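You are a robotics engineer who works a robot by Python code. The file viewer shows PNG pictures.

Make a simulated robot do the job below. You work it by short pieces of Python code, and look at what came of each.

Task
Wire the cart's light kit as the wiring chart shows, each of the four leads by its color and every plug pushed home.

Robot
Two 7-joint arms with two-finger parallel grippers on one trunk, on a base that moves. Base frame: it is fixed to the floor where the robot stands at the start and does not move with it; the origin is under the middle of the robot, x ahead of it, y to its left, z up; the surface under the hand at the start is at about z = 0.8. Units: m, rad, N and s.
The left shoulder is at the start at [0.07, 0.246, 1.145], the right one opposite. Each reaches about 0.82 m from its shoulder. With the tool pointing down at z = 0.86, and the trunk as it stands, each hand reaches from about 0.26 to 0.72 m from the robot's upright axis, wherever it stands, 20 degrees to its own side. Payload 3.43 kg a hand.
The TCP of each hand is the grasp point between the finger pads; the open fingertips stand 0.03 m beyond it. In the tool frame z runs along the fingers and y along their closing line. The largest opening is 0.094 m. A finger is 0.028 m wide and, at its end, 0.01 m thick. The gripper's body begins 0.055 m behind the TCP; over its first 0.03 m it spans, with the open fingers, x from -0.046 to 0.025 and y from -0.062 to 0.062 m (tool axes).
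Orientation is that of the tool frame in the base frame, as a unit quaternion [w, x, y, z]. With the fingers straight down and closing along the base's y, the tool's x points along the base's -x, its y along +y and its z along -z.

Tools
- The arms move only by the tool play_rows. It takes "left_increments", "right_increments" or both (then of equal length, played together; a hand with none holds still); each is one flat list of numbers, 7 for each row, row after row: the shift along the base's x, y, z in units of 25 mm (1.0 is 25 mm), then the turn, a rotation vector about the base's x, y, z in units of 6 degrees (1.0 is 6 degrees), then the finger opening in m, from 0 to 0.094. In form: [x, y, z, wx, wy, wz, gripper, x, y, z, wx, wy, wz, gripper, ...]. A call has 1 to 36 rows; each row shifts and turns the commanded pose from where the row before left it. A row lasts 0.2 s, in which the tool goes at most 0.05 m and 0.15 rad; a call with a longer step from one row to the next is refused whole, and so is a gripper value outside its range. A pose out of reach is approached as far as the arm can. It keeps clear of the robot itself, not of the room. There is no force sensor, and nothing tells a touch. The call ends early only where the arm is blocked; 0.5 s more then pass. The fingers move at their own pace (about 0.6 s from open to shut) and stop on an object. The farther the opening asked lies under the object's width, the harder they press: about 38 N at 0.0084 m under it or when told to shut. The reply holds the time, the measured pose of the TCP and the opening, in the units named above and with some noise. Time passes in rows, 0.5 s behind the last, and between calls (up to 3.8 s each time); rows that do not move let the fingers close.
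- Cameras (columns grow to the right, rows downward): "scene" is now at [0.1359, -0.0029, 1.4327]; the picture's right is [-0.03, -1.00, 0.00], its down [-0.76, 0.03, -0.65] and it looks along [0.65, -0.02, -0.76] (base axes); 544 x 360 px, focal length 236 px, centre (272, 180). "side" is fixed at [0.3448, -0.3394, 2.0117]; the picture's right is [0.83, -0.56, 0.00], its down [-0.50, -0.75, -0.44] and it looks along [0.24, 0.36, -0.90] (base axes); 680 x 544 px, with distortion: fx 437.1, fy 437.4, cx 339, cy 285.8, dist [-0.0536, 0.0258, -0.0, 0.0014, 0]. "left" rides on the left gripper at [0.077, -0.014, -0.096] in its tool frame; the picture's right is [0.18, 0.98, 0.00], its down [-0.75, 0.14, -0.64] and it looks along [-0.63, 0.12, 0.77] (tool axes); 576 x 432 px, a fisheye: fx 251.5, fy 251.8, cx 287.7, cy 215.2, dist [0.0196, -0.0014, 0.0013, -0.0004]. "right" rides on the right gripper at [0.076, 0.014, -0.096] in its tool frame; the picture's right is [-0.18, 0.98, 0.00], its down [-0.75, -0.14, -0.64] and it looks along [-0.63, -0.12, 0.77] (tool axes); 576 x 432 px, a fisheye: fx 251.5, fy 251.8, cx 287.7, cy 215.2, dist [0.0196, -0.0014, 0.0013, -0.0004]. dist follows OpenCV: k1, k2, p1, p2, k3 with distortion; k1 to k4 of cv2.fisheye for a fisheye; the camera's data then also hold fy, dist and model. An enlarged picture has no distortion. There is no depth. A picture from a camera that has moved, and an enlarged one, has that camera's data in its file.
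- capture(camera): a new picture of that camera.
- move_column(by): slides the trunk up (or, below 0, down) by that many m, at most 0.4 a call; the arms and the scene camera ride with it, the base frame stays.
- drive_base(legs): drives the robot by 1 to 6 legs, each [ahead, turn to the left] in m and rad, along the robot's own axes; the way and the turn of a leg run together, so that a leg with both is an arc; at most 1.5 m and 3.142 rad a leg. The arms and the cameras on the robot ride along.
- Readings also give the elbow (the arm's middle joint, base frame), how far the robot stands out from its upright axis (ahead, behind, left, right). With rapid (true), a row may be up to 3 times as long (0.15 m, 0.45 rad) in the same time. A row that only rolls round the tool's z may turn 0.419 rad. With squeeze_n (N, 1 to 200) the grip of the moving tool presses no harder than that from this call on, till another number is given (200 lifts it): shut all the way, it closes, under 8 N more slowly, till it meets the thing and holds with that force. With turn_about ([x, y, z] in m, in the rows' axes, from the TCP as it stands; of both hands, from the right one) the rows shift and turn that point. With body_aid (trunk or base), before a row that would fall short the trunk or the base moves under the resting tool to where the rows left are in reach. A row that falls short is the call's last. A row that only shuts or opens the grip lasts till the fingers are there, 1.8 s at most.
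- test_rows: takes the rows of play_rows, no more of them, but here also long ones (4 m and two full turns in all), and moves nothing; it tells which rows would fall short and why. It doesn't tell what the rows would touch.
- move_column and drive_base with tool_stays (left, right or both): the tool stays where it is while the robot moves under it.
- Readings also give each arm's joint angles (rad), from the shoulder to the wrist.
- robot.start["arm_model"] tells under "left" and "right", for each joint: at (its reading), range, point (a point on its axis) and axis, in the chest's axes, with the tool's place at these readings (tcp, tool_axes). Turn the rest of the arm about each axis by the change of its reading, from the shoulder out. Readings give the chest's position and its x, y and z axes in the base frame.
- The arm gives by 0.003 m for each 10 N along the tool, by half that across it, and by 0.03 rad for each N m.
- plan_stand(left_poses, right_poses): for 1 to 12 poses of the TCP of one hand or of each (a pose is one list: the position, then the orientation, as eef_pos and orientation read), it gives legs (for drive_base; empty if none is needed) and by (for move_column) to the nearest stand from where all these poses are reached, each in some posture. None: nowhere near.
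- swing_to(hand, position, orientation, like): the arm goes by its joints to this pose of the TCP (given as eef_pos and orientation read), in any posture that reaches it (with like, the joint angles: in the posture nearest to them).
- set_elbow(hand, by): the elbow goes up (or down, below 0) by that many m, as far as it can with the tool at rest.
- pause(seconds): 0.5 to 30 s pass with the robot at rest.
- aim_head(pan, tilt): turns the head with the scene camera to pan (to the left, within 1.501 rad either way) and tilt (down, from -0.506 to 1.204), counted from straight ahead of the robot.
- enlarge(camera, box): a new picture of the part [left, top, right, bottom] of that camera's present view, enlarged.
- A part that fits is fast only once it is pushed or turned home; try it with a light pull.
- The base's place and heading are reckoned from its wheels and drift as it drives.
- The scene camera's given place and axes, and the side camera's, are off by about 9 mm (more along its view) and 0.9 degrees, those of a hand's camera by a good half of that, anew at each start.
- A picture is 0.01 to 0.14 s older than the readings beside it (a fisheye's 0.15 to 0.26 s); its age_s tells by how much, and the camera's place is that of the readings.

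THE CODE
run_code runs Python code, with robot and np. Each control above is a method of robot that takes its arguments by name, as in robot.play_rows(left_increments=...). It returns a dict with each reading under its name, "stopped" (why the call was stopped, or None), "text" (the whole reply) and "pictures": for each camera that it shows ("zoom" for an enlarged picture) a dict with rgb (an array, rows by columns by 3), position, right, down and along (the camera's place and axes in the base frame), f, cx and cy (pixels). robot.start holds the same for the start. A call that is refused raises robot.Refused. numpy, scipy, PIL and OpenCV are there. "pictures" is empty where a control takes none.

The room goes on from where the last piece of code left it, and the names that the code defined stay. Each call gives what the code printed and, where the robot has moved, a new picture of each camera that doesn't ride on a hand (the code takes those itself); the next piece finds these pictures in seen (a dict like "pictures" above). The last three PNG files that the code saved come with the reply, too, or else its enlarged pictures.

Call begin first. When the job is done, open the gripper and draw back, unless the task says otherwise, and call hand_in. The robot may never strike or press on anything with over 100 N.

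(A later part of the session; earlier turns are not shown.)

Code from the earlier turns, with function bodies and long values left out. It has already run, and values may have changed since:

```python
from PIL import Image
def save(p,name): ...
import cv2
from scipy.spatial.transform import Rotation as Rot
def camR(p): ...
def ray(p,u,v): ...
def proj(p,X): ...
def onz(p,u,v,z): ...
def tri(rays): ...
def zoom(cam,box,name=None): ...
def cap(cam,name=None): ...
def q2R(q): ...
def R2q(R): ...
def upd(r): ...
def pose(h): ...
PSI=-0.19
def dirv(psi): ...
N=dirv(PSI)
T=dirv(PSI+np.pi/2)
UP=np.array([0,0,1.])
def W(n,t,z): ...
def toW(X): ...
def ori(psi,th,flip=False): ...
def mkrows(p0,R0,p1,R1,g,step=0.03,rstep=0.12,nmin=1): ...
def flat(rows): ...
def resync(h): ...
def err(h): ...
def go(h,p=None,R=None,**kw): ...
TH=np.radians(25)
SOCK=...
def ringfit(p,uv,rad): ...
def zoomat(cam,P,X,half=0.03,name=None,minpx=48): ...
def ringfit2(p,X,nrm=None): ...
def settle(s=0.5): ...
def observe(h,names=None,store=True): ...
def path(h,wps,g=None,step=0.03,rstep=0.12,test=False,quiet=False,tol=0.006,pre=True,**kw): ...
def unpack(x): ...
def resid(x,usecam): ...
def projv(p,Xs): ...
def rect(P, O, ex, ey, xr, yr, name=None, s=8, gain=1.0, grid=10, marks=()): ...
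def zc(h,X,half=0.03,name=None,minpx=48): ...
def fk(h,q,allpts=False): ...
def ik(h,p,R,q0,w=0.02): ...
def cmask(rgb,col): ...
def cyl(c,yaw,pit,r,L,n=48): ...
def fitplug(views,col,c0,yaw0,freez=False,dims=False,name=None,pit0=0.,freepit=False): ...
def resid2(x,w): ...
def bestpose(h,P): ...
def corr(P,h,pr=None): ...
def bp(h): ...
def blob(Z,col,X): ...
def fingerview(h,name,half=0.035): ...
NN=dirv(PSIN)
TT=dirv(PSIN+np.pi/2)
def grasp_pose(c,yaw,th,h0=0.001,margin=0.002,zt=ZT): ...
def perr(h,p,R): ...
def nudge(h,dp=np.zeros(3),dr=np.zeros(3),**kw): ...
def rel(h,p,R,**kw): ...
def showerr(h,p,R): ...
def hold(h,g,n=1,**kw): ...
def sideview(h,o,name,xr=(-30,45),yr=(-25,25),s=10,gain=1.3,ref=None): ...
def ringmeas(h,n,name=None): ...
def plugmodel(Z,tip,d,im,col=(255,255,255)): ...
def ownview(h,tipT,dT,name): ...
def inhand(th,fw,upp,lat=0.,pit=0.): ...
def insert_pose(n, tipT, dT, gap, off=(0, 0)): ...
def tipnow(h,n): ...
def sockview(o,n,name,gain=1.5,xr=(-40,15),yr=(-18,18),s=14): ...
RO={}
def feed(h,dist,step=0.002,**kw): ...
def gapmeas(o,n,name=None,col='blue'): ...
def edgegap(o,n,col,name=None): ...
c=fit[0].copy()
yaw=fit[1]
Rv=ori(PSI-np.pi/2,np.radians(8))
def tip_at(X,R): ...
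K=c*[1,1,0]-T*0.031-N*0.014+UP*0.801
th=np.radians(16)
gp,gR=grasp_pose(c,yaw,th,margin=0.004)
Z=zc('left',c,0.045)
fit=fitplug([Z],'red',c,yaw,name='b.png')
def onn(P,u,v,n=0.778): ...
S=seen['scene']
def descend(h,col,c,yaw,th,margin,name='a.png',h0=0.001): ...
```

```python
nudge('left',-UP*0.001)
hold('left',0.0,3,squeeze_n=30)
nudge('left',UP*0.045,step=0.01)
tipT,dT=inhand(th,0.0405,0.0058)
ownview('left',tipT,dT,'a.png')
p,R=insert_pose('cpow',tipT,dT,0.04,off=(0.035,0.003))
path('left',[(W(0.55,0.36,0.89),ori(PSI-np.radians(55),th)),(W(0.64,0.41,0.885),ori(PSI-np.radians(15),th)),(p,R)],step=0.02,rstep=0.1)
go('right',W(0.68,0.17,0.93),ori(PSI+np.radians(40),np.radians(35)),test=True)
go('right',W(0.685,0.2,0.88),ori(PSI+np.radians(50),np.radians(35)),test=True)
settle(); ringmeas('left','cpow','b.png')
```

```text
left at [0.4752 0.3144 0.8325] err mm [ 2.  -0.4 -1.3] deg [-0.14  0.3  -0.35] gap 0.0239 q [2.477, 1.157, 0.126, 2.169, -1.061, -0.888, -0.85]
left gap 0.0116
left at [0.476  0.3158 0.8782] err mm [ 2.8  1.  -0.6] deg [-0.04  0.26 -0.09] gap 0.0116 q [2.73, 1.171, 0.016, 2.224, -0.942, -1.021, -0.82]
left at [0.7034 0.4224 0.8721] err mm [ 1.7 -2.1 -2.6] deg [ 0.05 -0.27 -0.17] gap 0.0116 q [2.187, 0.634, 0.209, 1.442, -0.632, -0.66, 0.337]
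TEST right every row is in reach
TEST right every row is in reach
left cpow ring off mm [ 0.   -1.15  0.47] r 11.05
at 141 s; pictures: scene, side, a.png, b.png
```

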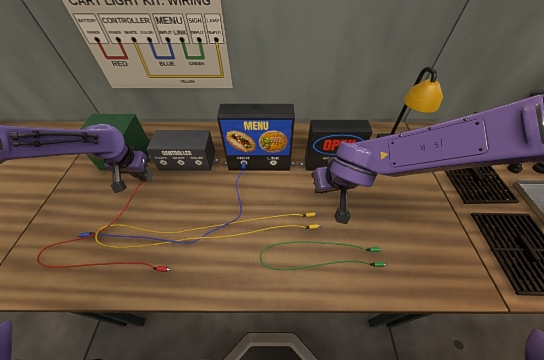

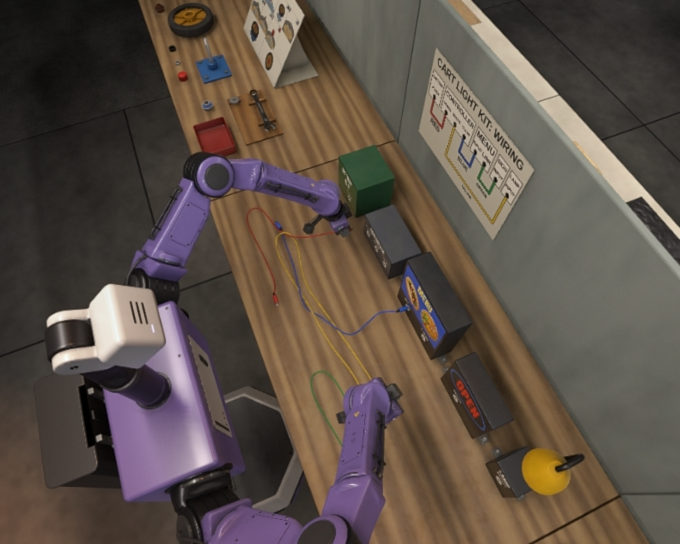

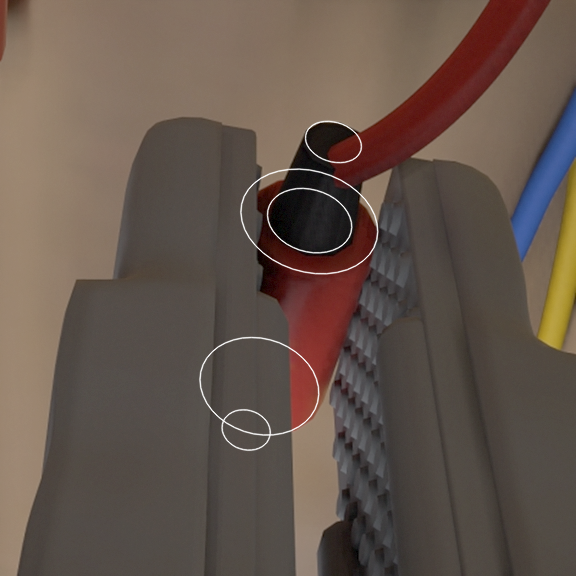

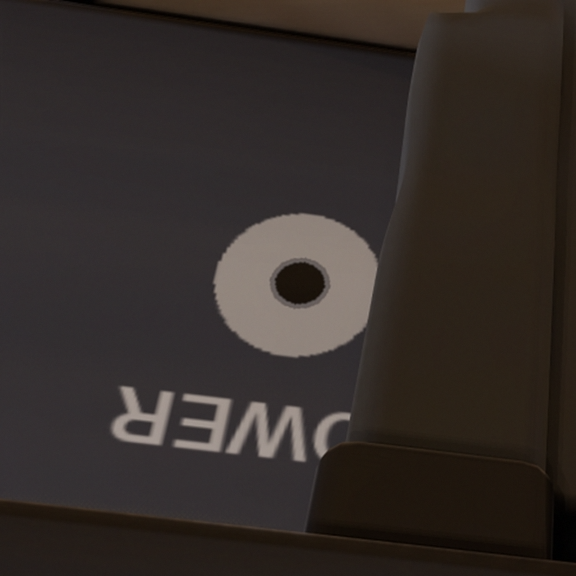

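```python
path('right',[(W(0.66,0.05,0.95),ori(PSI+np.radians(30),np.radians(32))),(W(0.69,0.185,0.93),ori(PSI+np.radians(42),np.radians(35))),(W(0.695,0.195,0.875),None)])
p,R=insert_pose('cpow',tipT,dT,0.03); rel('left',p,R,step=0.015); settle(); tipnow('left','cpow')
cap('right','a.png')
sideview('left','right','b.png',xr=(-20,50),yr=(-15,30))
RO[('right','cpow')]=ringmeas('right','cpow')
ownview('left',tipT,dT,'c.png')
```

```text
right at [0.6943 0.1946 0.8762] err mm [-0.7 -0.4  1.2] deg [-0.17  0.01 -0.14] gap 0.0 q [1.738, -0.23, 0.918, 1.051, 1.545, 0.632, -2.653]
left at [0.7128 0.3921 0.8713] err mm [ 2.7  0.9 -2.8] deg [-0.1   0.12 -0.28] gap 0.0116 q [2.159, 0.56, 0.236, 1.428, -0.599, -0.665, 0.384]
   tip-socket mm (n,t,z) [-28.9    2.89  -0.12] yaw -0.14 pitch -0.3
right cpow ring off mm [ 0.   -0.73  0.08] r 11.05
at 146 s; pictures: scene, side, a.png, b.png, c.png
```

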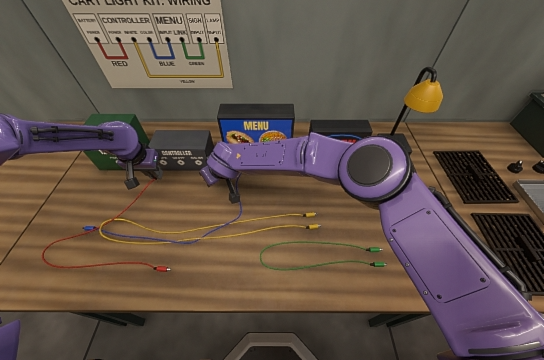

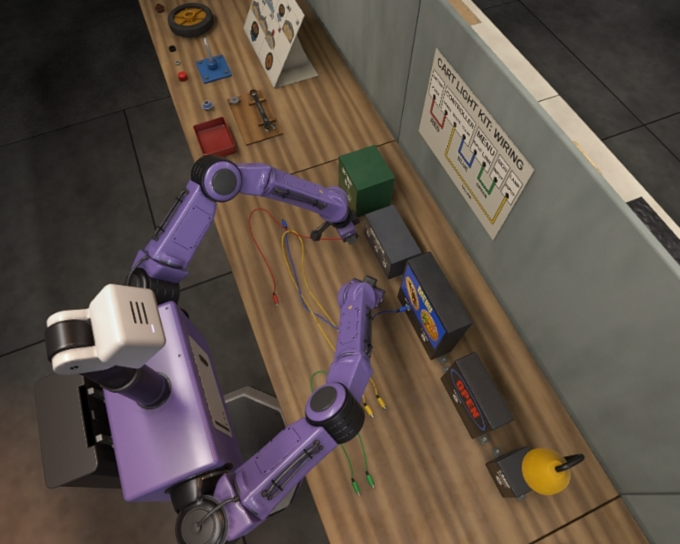

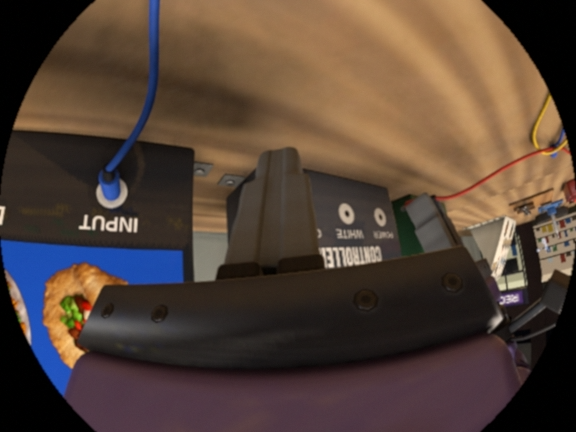

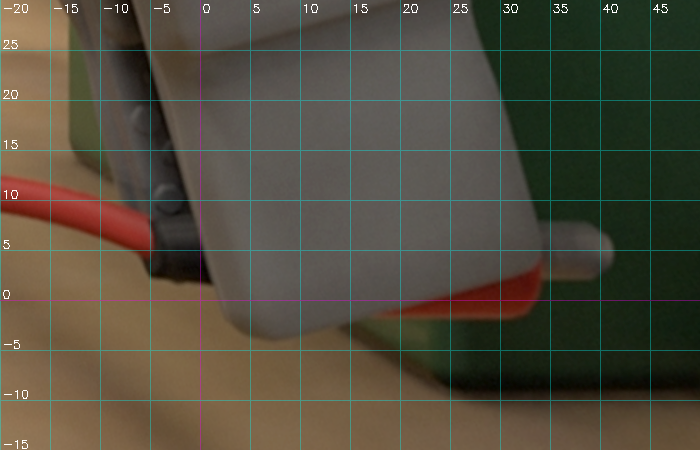

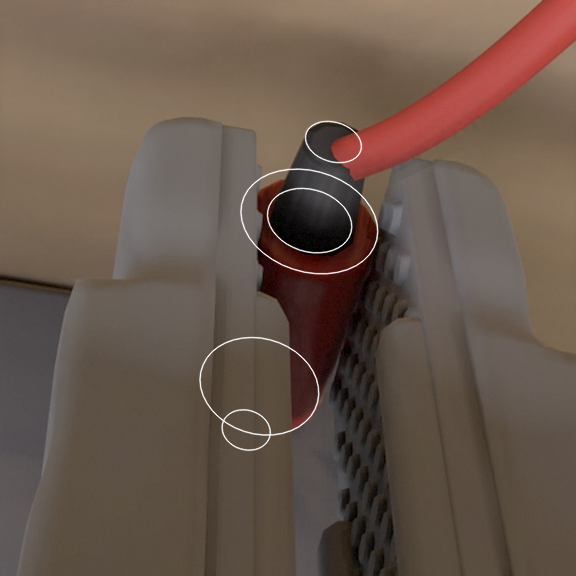

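```python
def align(h,n,gap,off=(0,0),tol=0.0006,it=5):
    p,R=insert_pose(n,tipT,dT,gap,off)
    for i in range(it):
        a,b=bp(h); dp=(p+R@tipT)-(a+b@tipT); dr=Rot.from_matrix(R@b.T).as_rotvec()
        if abs(dp@TT)<tol and abs(dp[2])<tol and abs(dp@NN)<0.0015 and np.linalg.norm(dr)<0.012: break
        if np.linalg.norm(dr)<0.008: dr=dr*0
        dp=dp-np.cross(dr,b@tipT)
        if np.linalg.norm(dp)<0.003: dp=dp*0.8
        nudge(h,dp,dr,step=0.008,quiet=True,tol=0.008); settle(); tipnow(h,n)
tipT,dT=inhand(th,0.041,0.0053)
align('left','cpow',0.012,(-0.0006,0),tol=0.001)
align('left','cpow',0.004,(-0.0006,0))
sockview('right','cpow','a.png')
def topview(n,name):
    D=cap('side'); uv=proj(D,SOCK[n]); Z=zoom('side',[uv[0]-56,uv[1]-45,uv[0]+56,uv[1]+45])
    im=np.asarray(Z['rgb']).astype(np.uint8); H,Wd=im.shape[:2]; im=cv2.resize(im[H//2-90:H//2+90,Wd//2-110:Wd//2+110],None,fx=3,fy=3,interpolation=cv2.INTER_CUBIC)
    Image.fromarray((255*(im/255.)**(1/1.5)).astype(np.uint8)).save(name)
topview('cpow','b.png')
```

```text
tip-socket mm (n,t,z) [-12.55  -1.51   0.82] yaw -0.15 pitch -0.36
   tip-socket mm (n,t,z) [-3.17  0.36  0.28] yaw 0.34 pitch 0.2
   tip-socket mm (n,t,z) [-4.28 -1.3   0.04] yaw 0.38 pitch 0.23
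   tip-socket mm (n,t,z) [-3.87 -0.55 -0.36] yaw -0.2 pitch -0.42
   ring off [ 0.   -0.74 -0.11]
at 152 s; pictures: scene, side, a.png, b.png
```

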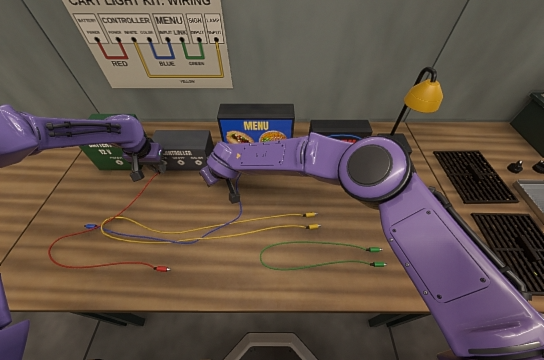

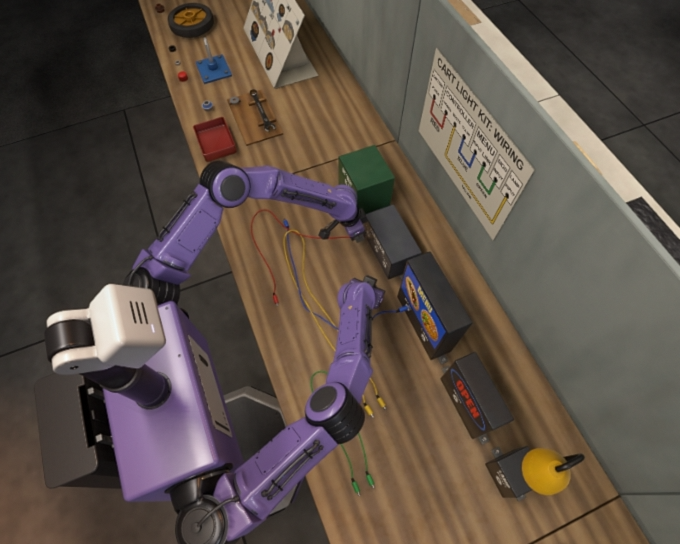

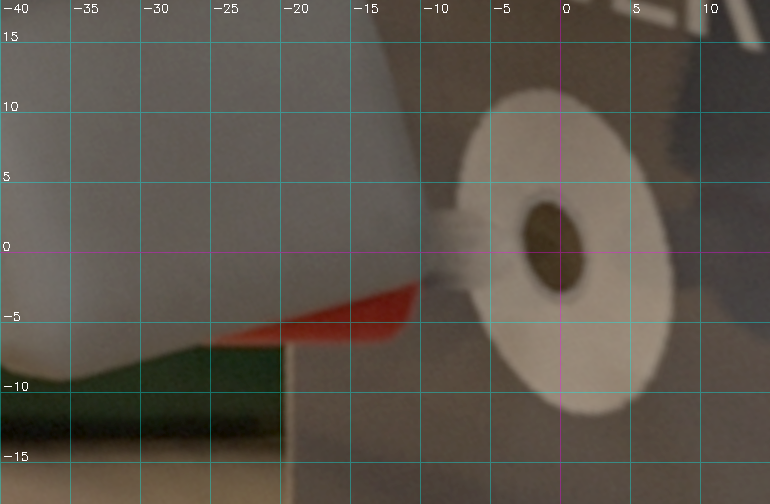

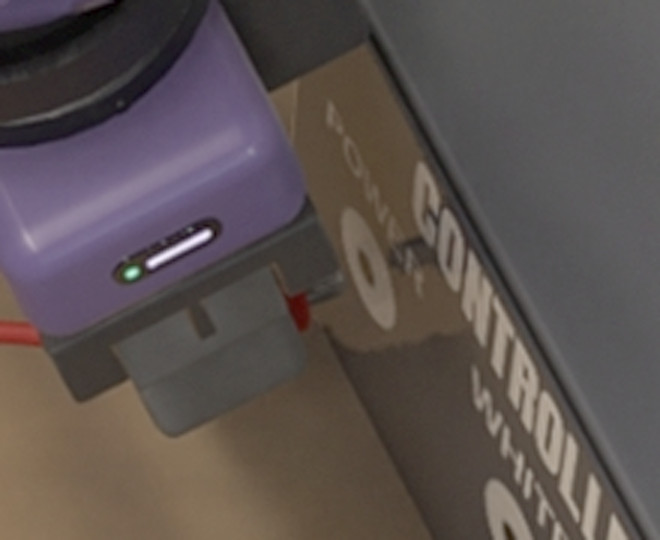

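```python
def edgegap(o,n,col,name=None):
    X=SOCK[n]; Z=zc(o,X-NN*0.012,0.03)
    im,raw=rect(Z,X,NN,UP,(-40,20),(-18,18),name,s=14,gain=1.5,grid=5)
    try:
        m=cmask(raw,col)>0; g=cv2.GaussianBlur(raw.min(2).astype(np.float32),(0,0),1.5)
        sub=g[7*14:-7*14,35*14:]; w=(g>0.5*(np.percentile(sub,20)+np.percentile(sub,97)))&~m
        w[:,:38*14]=False; w[:7*14]=False; w[-7*14:]=False; m[:11*14]=False; m[-11*14:]=False
        nn,lab,st,cen=cv2.connectedComponentsWithStats(w.astype(np.uint8)); w=lab==1+np.argmax(st[1:,4])
        i1=np.nonzero(w.any(0))[0].max(); m[:,i1-20:]=False
        e1=i1/14-40; e2=np.nonzero(m.sum(0)>4)[0].max()/14-40
        v=X-Z['position']; k=abs(v@NN/(v@TT))
        print('   ring edge %.2f plug edge %.2f -> gap %.2f'%(e1,e2,e1-e2-4.5*k))
    except Exception as e: print('edgegap failed',e)
feed('left',0.007); settle(); v=tipnow('left','cpow'); edgegap('right','cpow','red','a.png')
ownview('left',tipT,dT,'b.png')
```

```text
left at [0.7436 0.3905 0.8717] err mm [ 2.1  2.  -1.8] deg [0.21 0.42 0.03] gap 0.0116 q [2.058, 0.517, 0.307, 1.257, -0.524, -0.756, 0.358]
   tip-socket mm (n,t,z) [ 2.45  0.49 -0.37] yaw -0.05 pitch -0.58
   ring edge 8.50 plug edge -4.00 -> gap 9.44
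at 153 s; pictures: scene, side, a.png, b.png
```

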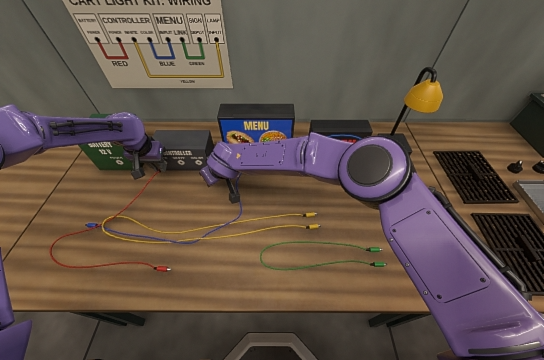

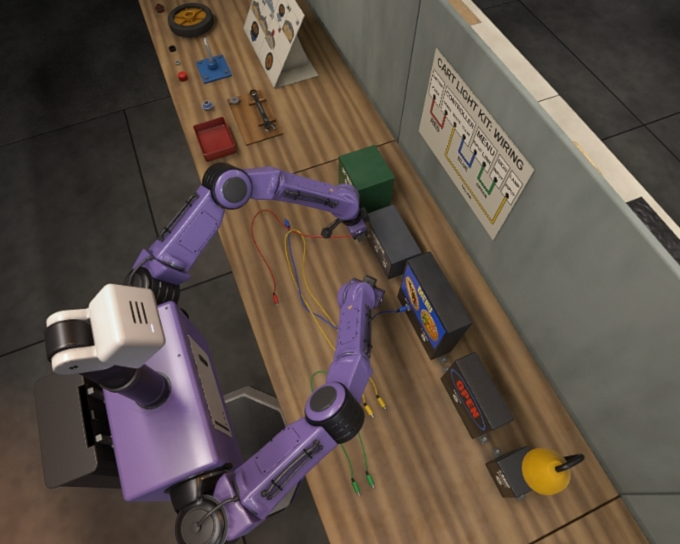

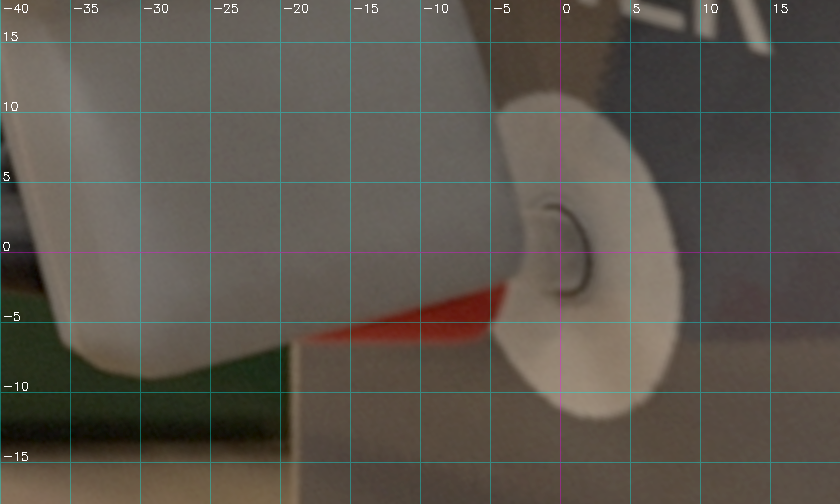

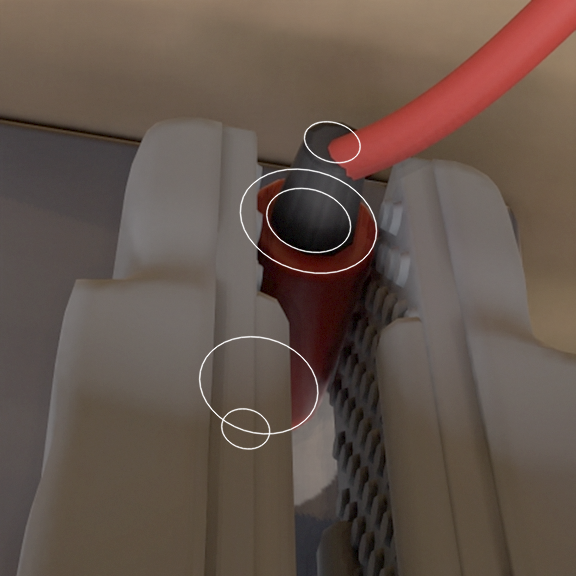

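```python
for dd,nm in((0.005,None),(0.005,'a.png'),(0.003,'b.png')):
    feed('left',dd); settle(); v=tipnow('left','cpow'); edgegap('right','cpow','red',nm)
ownview('left',tipT,dT,'c.png')
```

```text
left at [0.747  0.389  0.8735] err mm [ 0.4  0.5 -0. ] deg [0.19 0.53 0.03] gap 0.0116 q [2.046, 0.511, 0.314, 1.236, -0.513, -0.77, 0.354]
   tip-socket mm (n,t,z) [ 5.05 -0.95  0.65] yaw -0.05 pitch -0.71
   ring edge 8.93 plug edge -1.29 -> gap 7.16
left at [0.7508 0.3902 0.8723] err mm [-0.7  1.7 -1.2] deg [ 0.22  0.76 -0.32] gap 0.0116 q [2.025, 0.506, 0.328, 1.201, -0.499, -0.791, 0.346]
   tip-socket mm (n,t,z) [ 9.11  0.45 -0.65] yaw -0.31 pitch -0.94
   ring edge 8.93 plug edge 3.43 -> gap 2.44
left at [0.7521 0.3895 0.8717] err mm [-2.5  1.  -1.8] deg [ 0.19  0.87 -0.2 ] gap 0.0116 q [2.016, 0.503, 0.333, 1.185, -0.49, -0.801, 0.342]
   tip-socket mm (n,t,z) [10.03 -0.52 -0.75] yaw -0.22 pitch -1.01
   ring edge 7.71 plug edge 3.14 -> gap 1.48
at 157 s; pictures: scene, side, a.png, b.png, c.png
```

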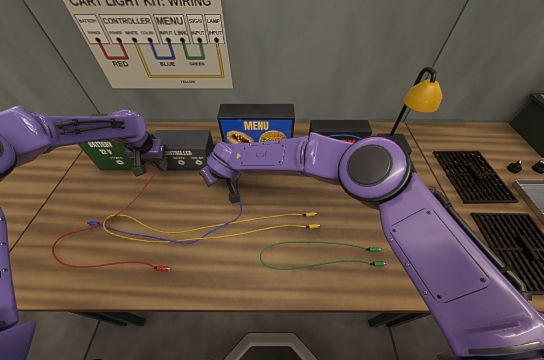

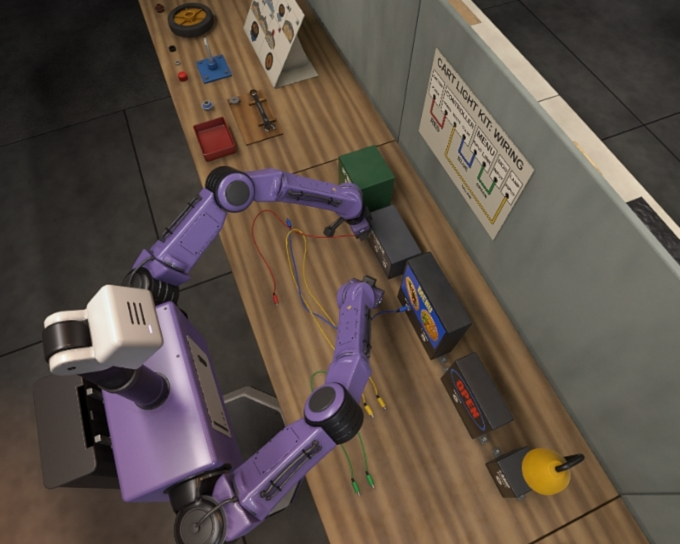

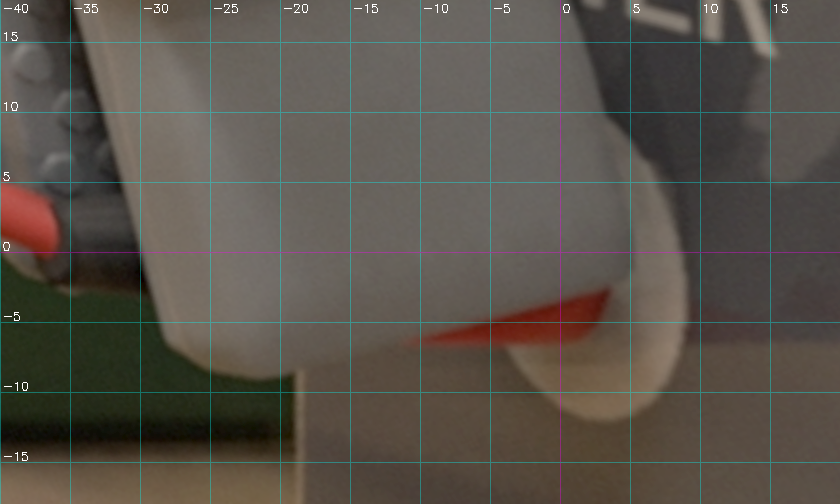

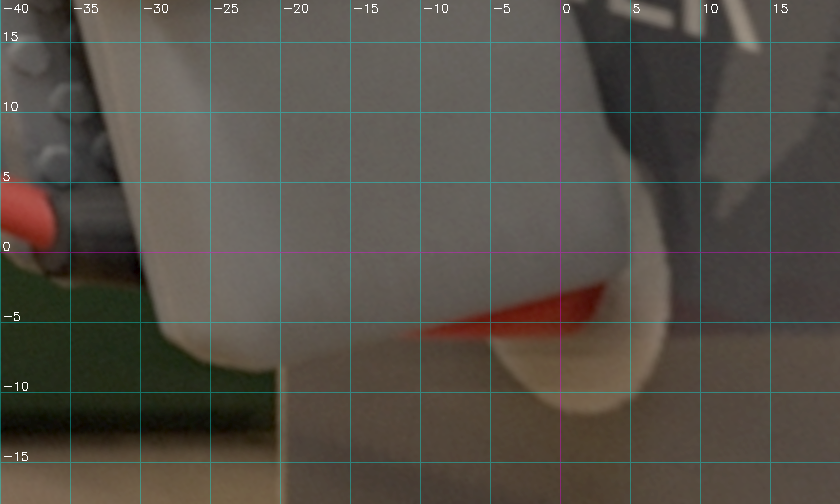

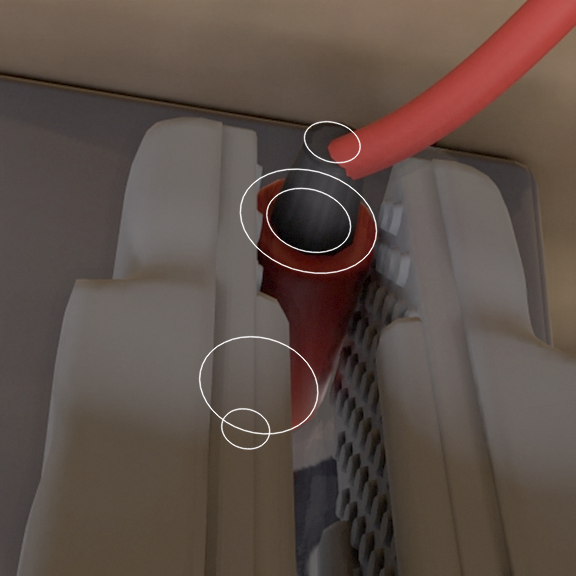

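```python
feed('left',0.003); settle(); tipnow('left','cpow'); edgegap('right','cpow','red')
feed('left',-0.0095); settle(); tipnow('left','cpow'); edgegap('right','cpow','red')
feed('left',0.003); hold('left',0.028,2)
nudge('left',-NN*0.02+UP*0.035,step=0.01); settle(); edgegap('right','cpow','red','a.png')
go('right',W(0.69,0.185,0.94)); go('right',W(0.60,-0.1,0.96),ori(PSI+np.radians(10),TH))
path('left',[(W(0.66,0.39,0.95),None),(W(0.56,0.40,0.97),ori(PSI,np.radians(5)))])
settle(); P=corr(cap('left','b.png'),'left')
```

```text
left at [0.7523 0.3896 0.8719] err mm [-5.3  1.1 -1.6] deg [ 0.16  1.21 -0.21] gap 0.0116 q [2.005, 0.501, 0.34, 1.169, -0.482, -0.817, 0.337]
   tip-socket mm (n,t,z) [ 9.7   0.37 -0.88] yaw -0.3 pitch -1.51
   ring edge 8.50 plug edge 3.86 -> gap 1.55
left at [0.7519 0.3895 0.8713] err mm [ 3.8  1.  -2.2] deg [ 0.35  0.3  -0.08] gap 0.0116 q [2.028, 0.524, 0.346, 1.216, -0.545, -0.78, 0.37]
   tip-socket mm (n,t,z) [11.22  0.47 -0.71] yaw -0.17 pitch -0.27
   ring edge 8.07 plug edge 3.71 -> gap 1.32
left at [0.7518 0.3896 0.8714] err mm [ 0.8  1.1 -2.1] deg [ 0.23  0.52 -0.21] gap 0.0116 q [2.019, 0.524, 0.353, 1.204, -0.539, -0.791, 0.365]
left gap 0.0279
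left at [0.7339 0.3896 0.908 ] err mm [ 2.9  1.2 -0.5] deg [ 0.29 -0.16 -0.2 ] gap 0.0279 q [2.18, 0.552, 0.288, 1.358, -0.562, -0.784, 0.403]
   ring edge 9.21 plug edge 4.86 -> gap 1.33
right at [0.6889 0.1837 0.9416] err mm [-1.1 -1.3  1.6] deg [ 0.   -0.03 -0.22] gap 0.0 q [1.915, -0.155, 0.963, 1.196, 1.62, 0.695, -2.683]
right at [ 0.5996 -0.1011  0.9604] err mm [-0.4 -1.1  0.4] deg [ 0.25 -0.14 -0.12] gap 0.0 q [2.457, 0.433, 0.595, 2.11, 1.41, 0.745, -2.037]
left at [0.5619 0.401  0.9683] err mm [ 1.9  1.  -1.7] deg [-0.06 -0.42 -0.04] gap 0.0279 q [2.817, 0.658, -0.073, 1.981, -0.579, -0.932, 0.511]
at 169 s; pictures: scene, side, a.png, b.png
```

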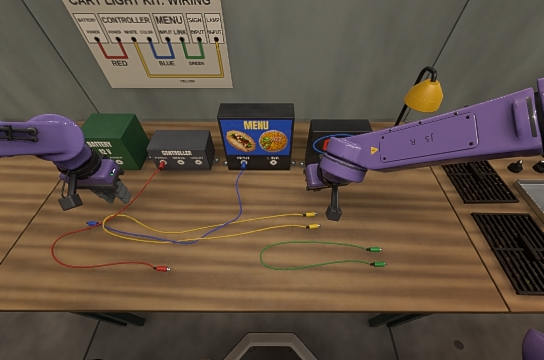

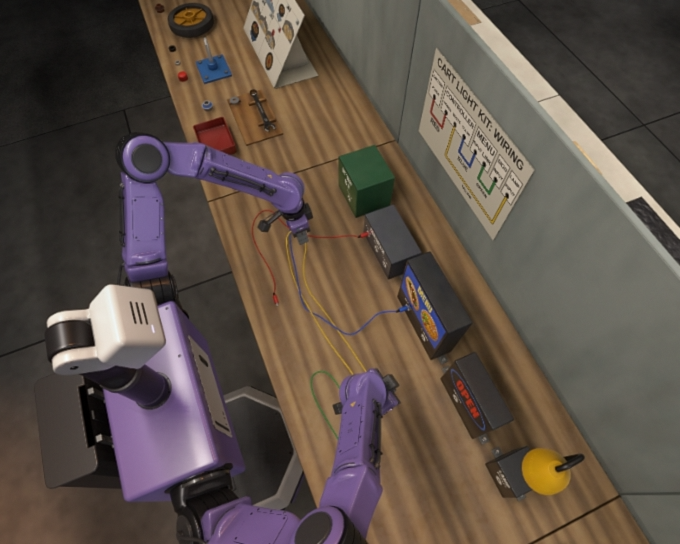

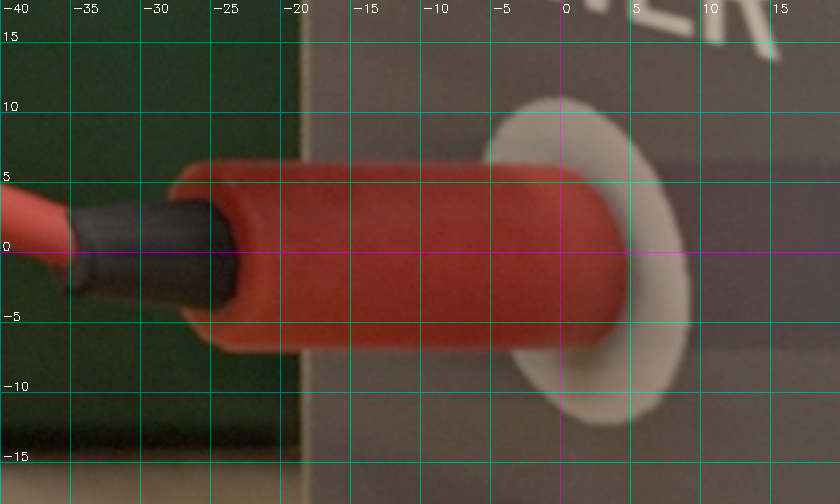

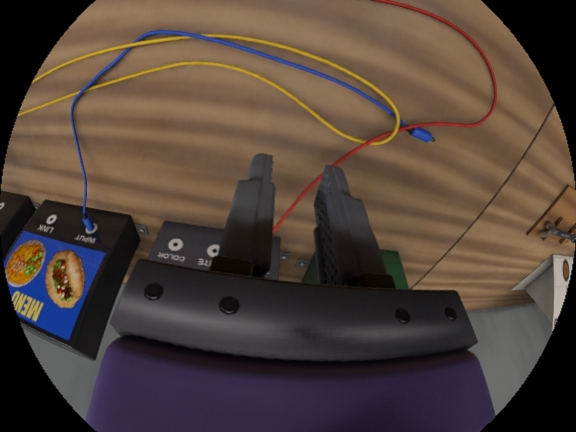

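```python
Z=zoom('left',[350,85,450,185],'a.png')
b2=onz(P,423,134,0.8065); print(toW(b2))
Z=zc('left',b2,0.04); fit=fitplug([Z],'blue',b2,PSI+np.radians(75),name='b.png')
rect(P,W(0,0,0.802),-T,N,(-680,100),(400,790),'c.png',s=1.4,grid=50,gain=1.3)
```

```text
[0.563  0.5524 0.8065]
blue centre [0.5642 0.5496 0.8065] yaw 84.3 pit 0.0 r 0.0065 L 0.026 rms [1.32]
at 169 s; pictures: a.png, b.png, c.png
```

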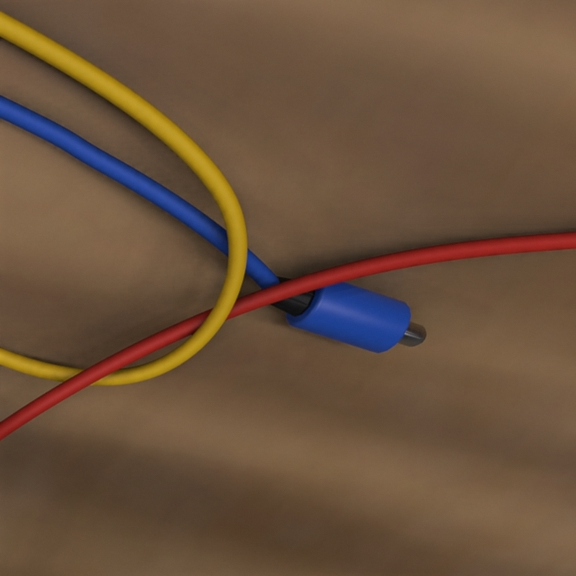

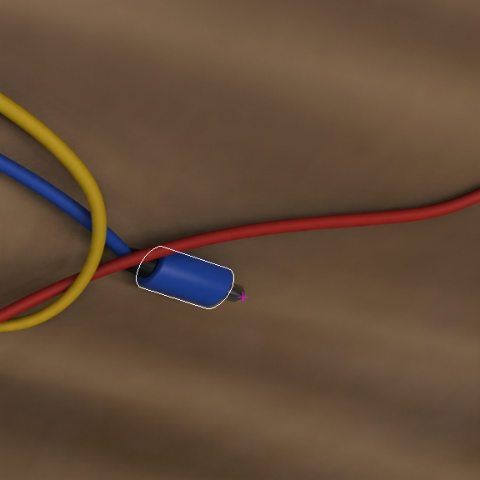

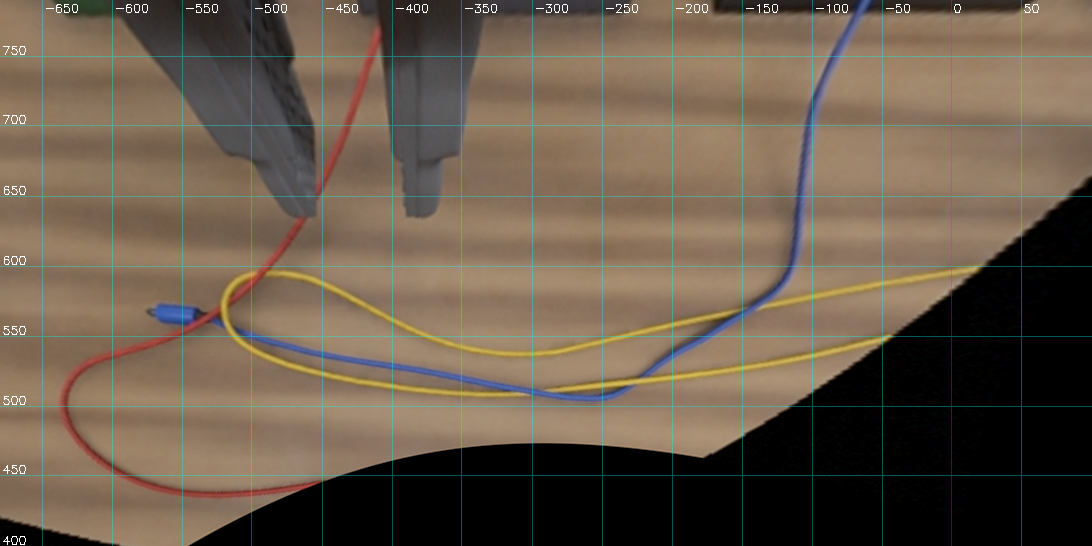

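```python
yb=PSI+np.radians(79); Rb=ori(yb,0)
go('left',W(0.535,0.42,0.89),Rb,g=0.016); settle()
P=corr(cap('left','a.png'),'left')
Z=zc('left',W(0.53,0.43,0.802),0.075)
rect(Z,W(0.53,0.43,0.802),-T,N,(-70,70),(-60,60),'b.png',s=5,gain=1.4)
```

```text
left at [0.537  0.4196 0.8886] err mm [ 2.  -0.4 -1.4] deg [ 0.    0.   -0.13] gap 0.0156 q [2.553, 0.38, -0.248, 1.957, -0.166, -0.623, 1.393]
at 173 s; pictures: scene, side, a.png, b.png
```

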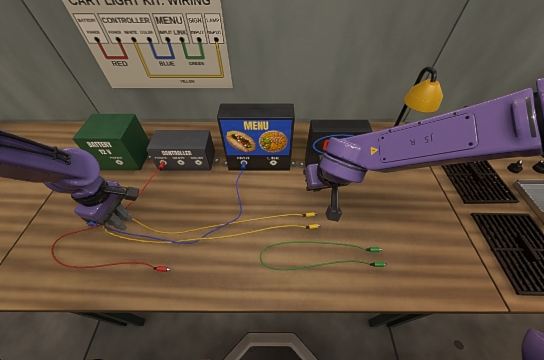

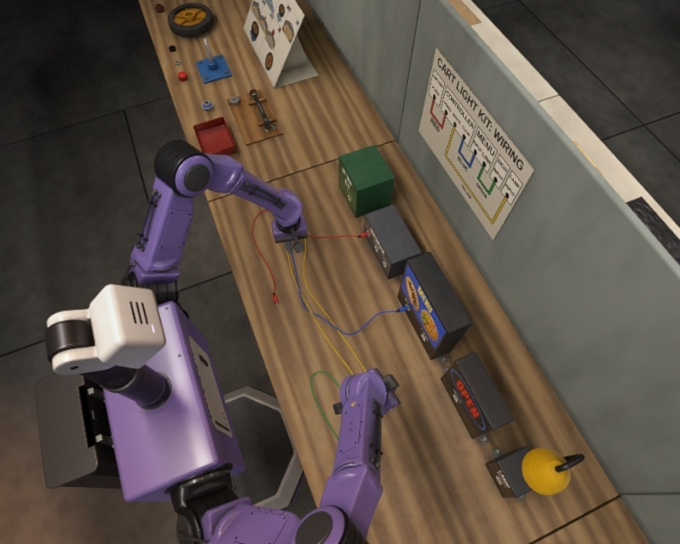

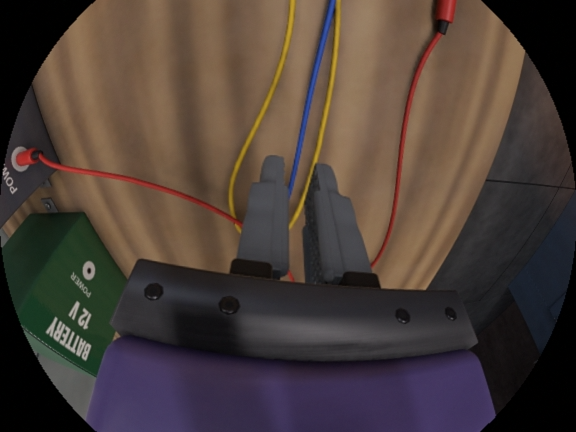

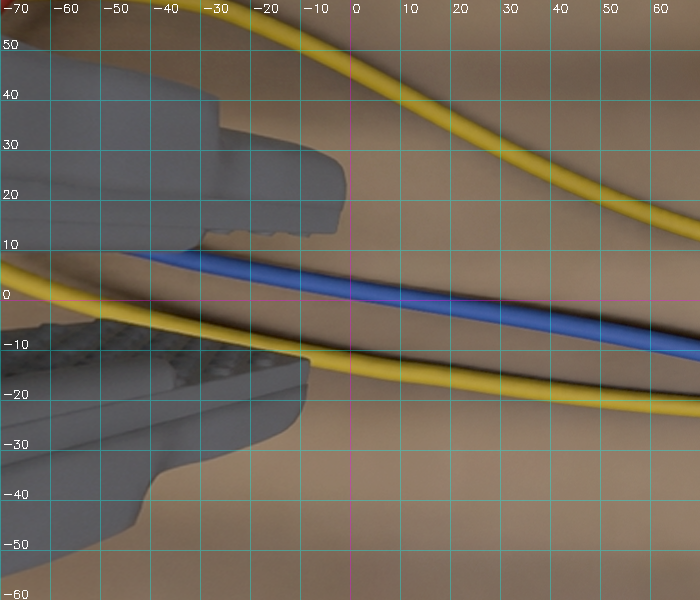

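```python
Rb=ori(PSI+np.radians(80.3),0); tp=W(0.539,0.439,0.8305)
rel('left',tp+UP*0.012,Rb,step=0.015); settle(); showerr('left',tp,Rb)
rel('left',tp+UP*0.005,Rb,step=0.005); settle(); showerr('left',tp,Rb)
fingerview('left','a.png')
```

```text
left at [0.5391 0.44   0.843 ] err mm [ 1.9  0.1 -0.5] deg [-0.01  0.04 -0.16] gap 0.0156 q [2.409, 0.44, -0.246, 1.873, -0.185, -0.539, 1.347]
   left to go mm [ -0.4  -0.7 -12.2] deg [-0.01  0.09 -0.06]
left at [0.5401 0.4403 0.8348] err mm [ 3.2  1.1 -1.5] deg [ 0.17 -0.05 -0.1 ] gap 0.0156 q [2.384, 0.442, -0.239, 1.862, -0.187, -0.524, 1.342]
   left to go mm [-1.1 -1.3 -4.4] deg [-0.02  0.08 -0.07]
at 176 s; pictures: scene, side, a.png
```

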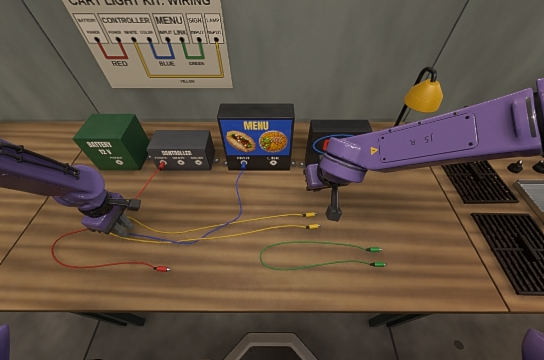

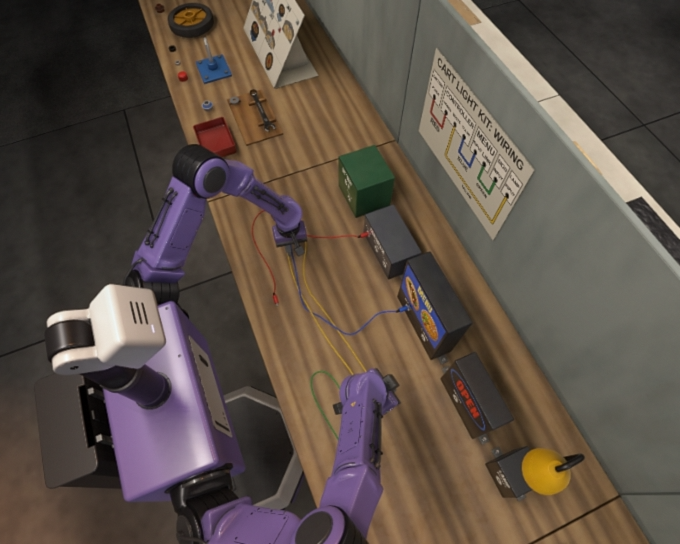

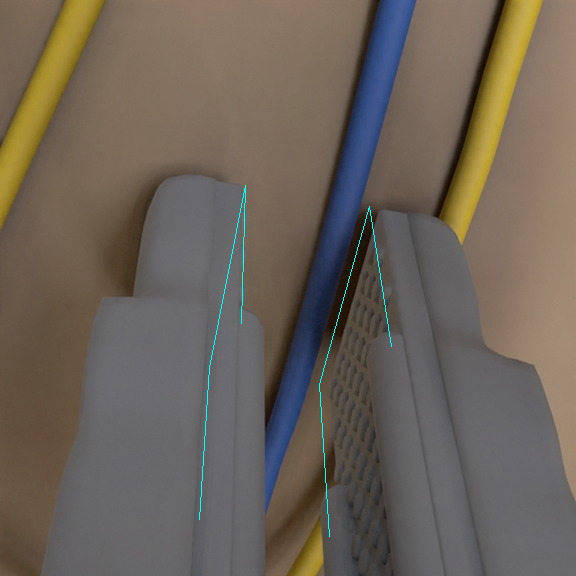

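```python
nudge('left',-UP*0.0042,step=0.003); settle(); showerr('left',tp,Rb)
hold('left',0.0,2,squeeze_n=15)
fingerview('left','a.png')
db=dirv(PSI+np.radians(80))
nudge('left',UP*0.008,step=0.004)
nudge('left',-db*0.08+UP*0.004,step=0.006); settle()
cap('left','b.png'); zoom('scene',[70,195,190,275],'c.png')
```

```text
left at [0.5395 0.4397 0.8338] err mm [2.6 0.5 1.7] deg [0.25 0.04 0.06] gap 0.0156 q [2.374, 0.442, -0.237, 1.855, -0.187, -0.522, 1.342]
   left to go mm [-0.9 -1.  -3.5] deg [-0.09  0.02 -0.15]
left gap 0.0
left at [0.539  0.4393 0.839 ] err mm [ 2.2  0.1 -1.1] deg [-0.24 -0.13 -0.1 ] gap 0.0 q [2.396, 0.445, -0.243, 1.868, -0.183, -0.531, 1.337]
left at [0.5269 0.3605 0.8429] err mm [ 3.9  0.1 -1.2] deg [-0.16 -0.05 -0.1 ] gap 0.0 q [2.419, 0.269, -0.15, 2.03, -0.157, -0.421, 1.459]
at 183 s; pictures: scene, side, a.png, b.png, c.png
```

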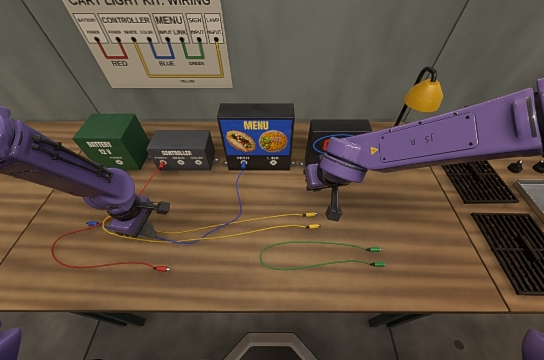

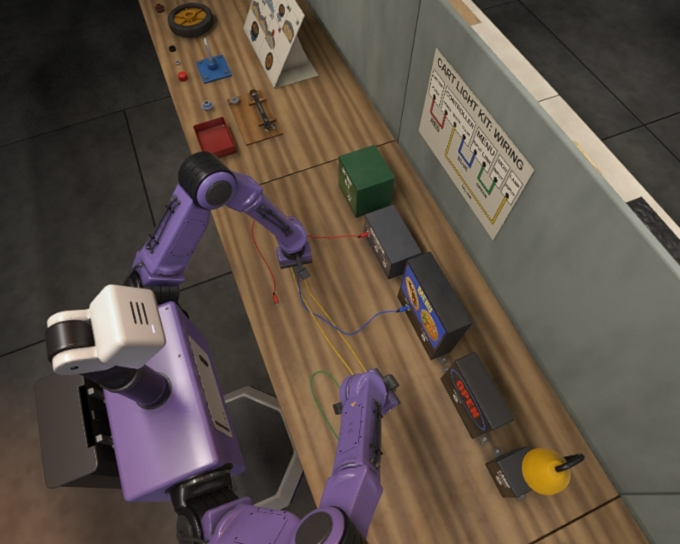

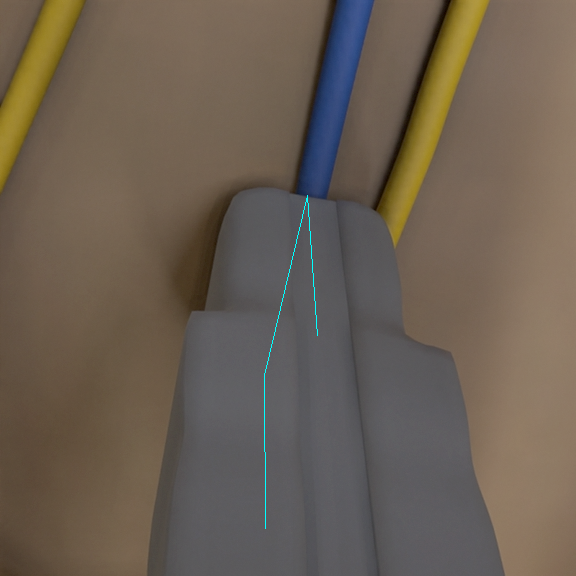

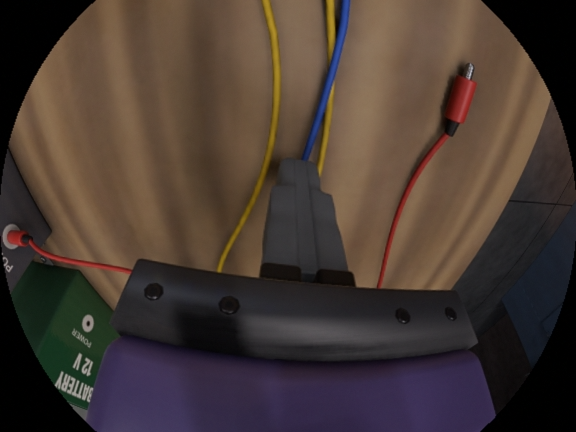

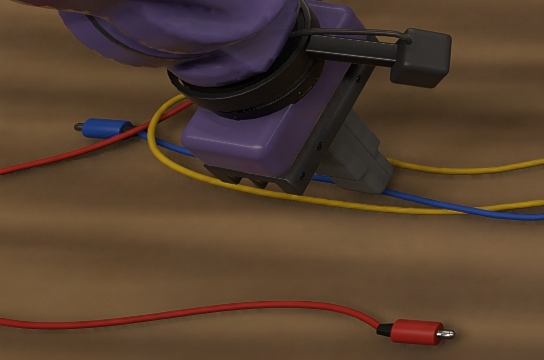

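```python
go('left',W(0.525,0.33,0.88),Rb,g=0.022); settle()
Z=zc('left',W(0.513,0.305,0.805),0.06)
rect(Z,W(0.513,0.305,0.806),-T,N,(-60,60),(-40,40),'b.png',s=6,gain=1.4); save(Z,'a.png')
```

```text
left at [0.5277 0.3309 0.8775] err mm [ 2.7  0.9 -2.5] deg [-0.24 -0.08  0.06] gap 0.022 q [2.527, 0.19, -0.105, 2.087, -0.093, -0.494, 1.525]
at 184 s; pictures: scene, side, b.png, a.png
```

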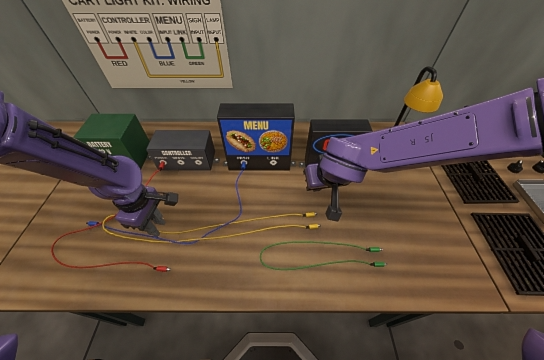

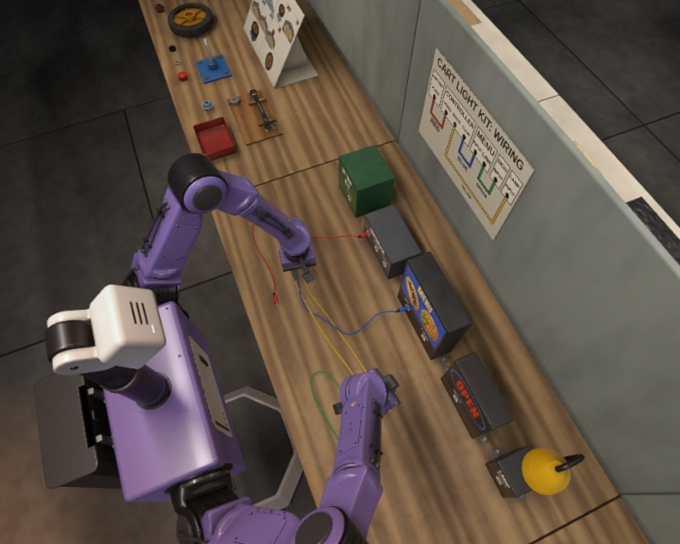

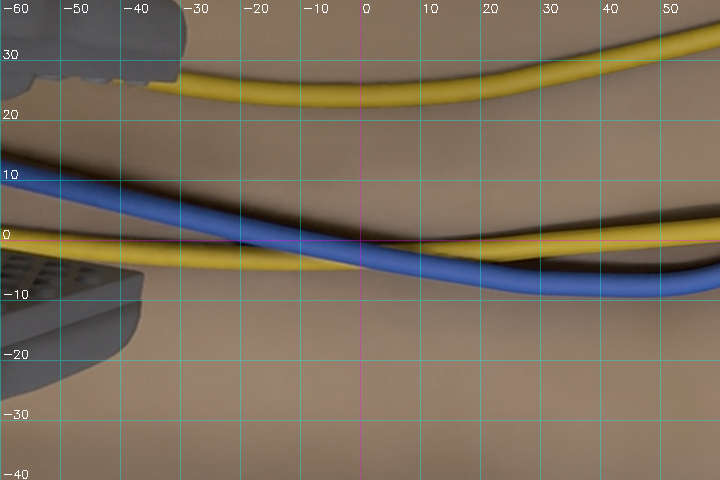

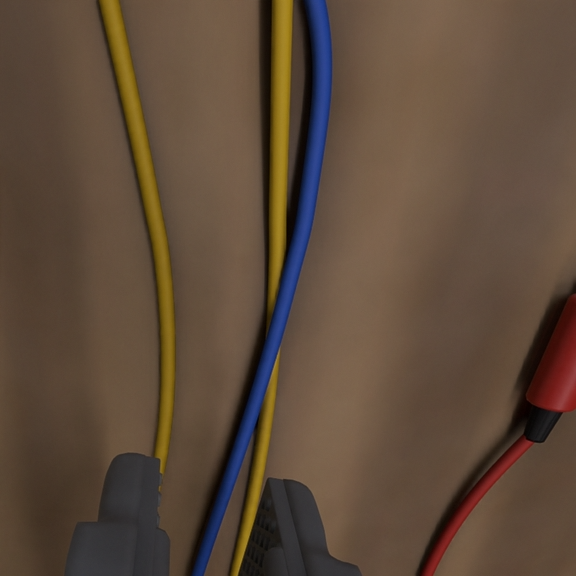

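```python
Rb=ori(PSI+np.radians(80),0); tp=W(0.511,0.305,0.8340)
rel('left',tp+UP*0.01,Rb,step=0.015,g=0.018); settle(); showerr('left',tp,Rb)
rel('left',tp,Rb,step=0.004); settle(); showerr('left',tp,Rb)
dp,dr=perr('left',tp,Rb)
if abs(dp[2])>0.0005: nudge('left',UP*dp[2]); settle(); showerr('left',tp,Rb)
hold('left',0.0,2,squeeze_n=15)
nudge('left',UP*0.015,step=0.004); settle()
fingerview('left','a.png'); cap('left','b.png'); zoom('scene',[70,195,190,275],'c.png')
```

```text
left at [0.5105 0.3053 0.8434] err mm [ 3.1  0.5 -2.1] deg [-0.07 -0.25 -0.14] gap 0.0179 q [2.435, 0.12, -0.061, 2.133, -0.103, -0.347, 1.532]
   left to go mm [ 0.3 -0.8 -9.9] deg [-0.28  0.07  0.25]
left at [0.5106 0.3042 0.835 ] err mm [ 2.9  0.3 -0.6] deg [-0.28  0.32 -0.45] gap 0.0179 q [2.4, 0.131, -0.056, 2.112, -0.101, -0.34, 1.525]
   left to go mm [-0.1  1.  -0.4] deg [ 0.26 -0.47  0.21]
left gap 0.0033
left at [0.5105 0.3045 0.8502] err mm [ 2.8  0.5 -0.4] deg [-0.2   0.24 -0.13] gap 0.0033 q [2.459, 0.14, -0.056, 2.133, -0.119, -0.384, 1.562]
at 191 s; pictures: scene, side, a.png, b.png, c.png
```

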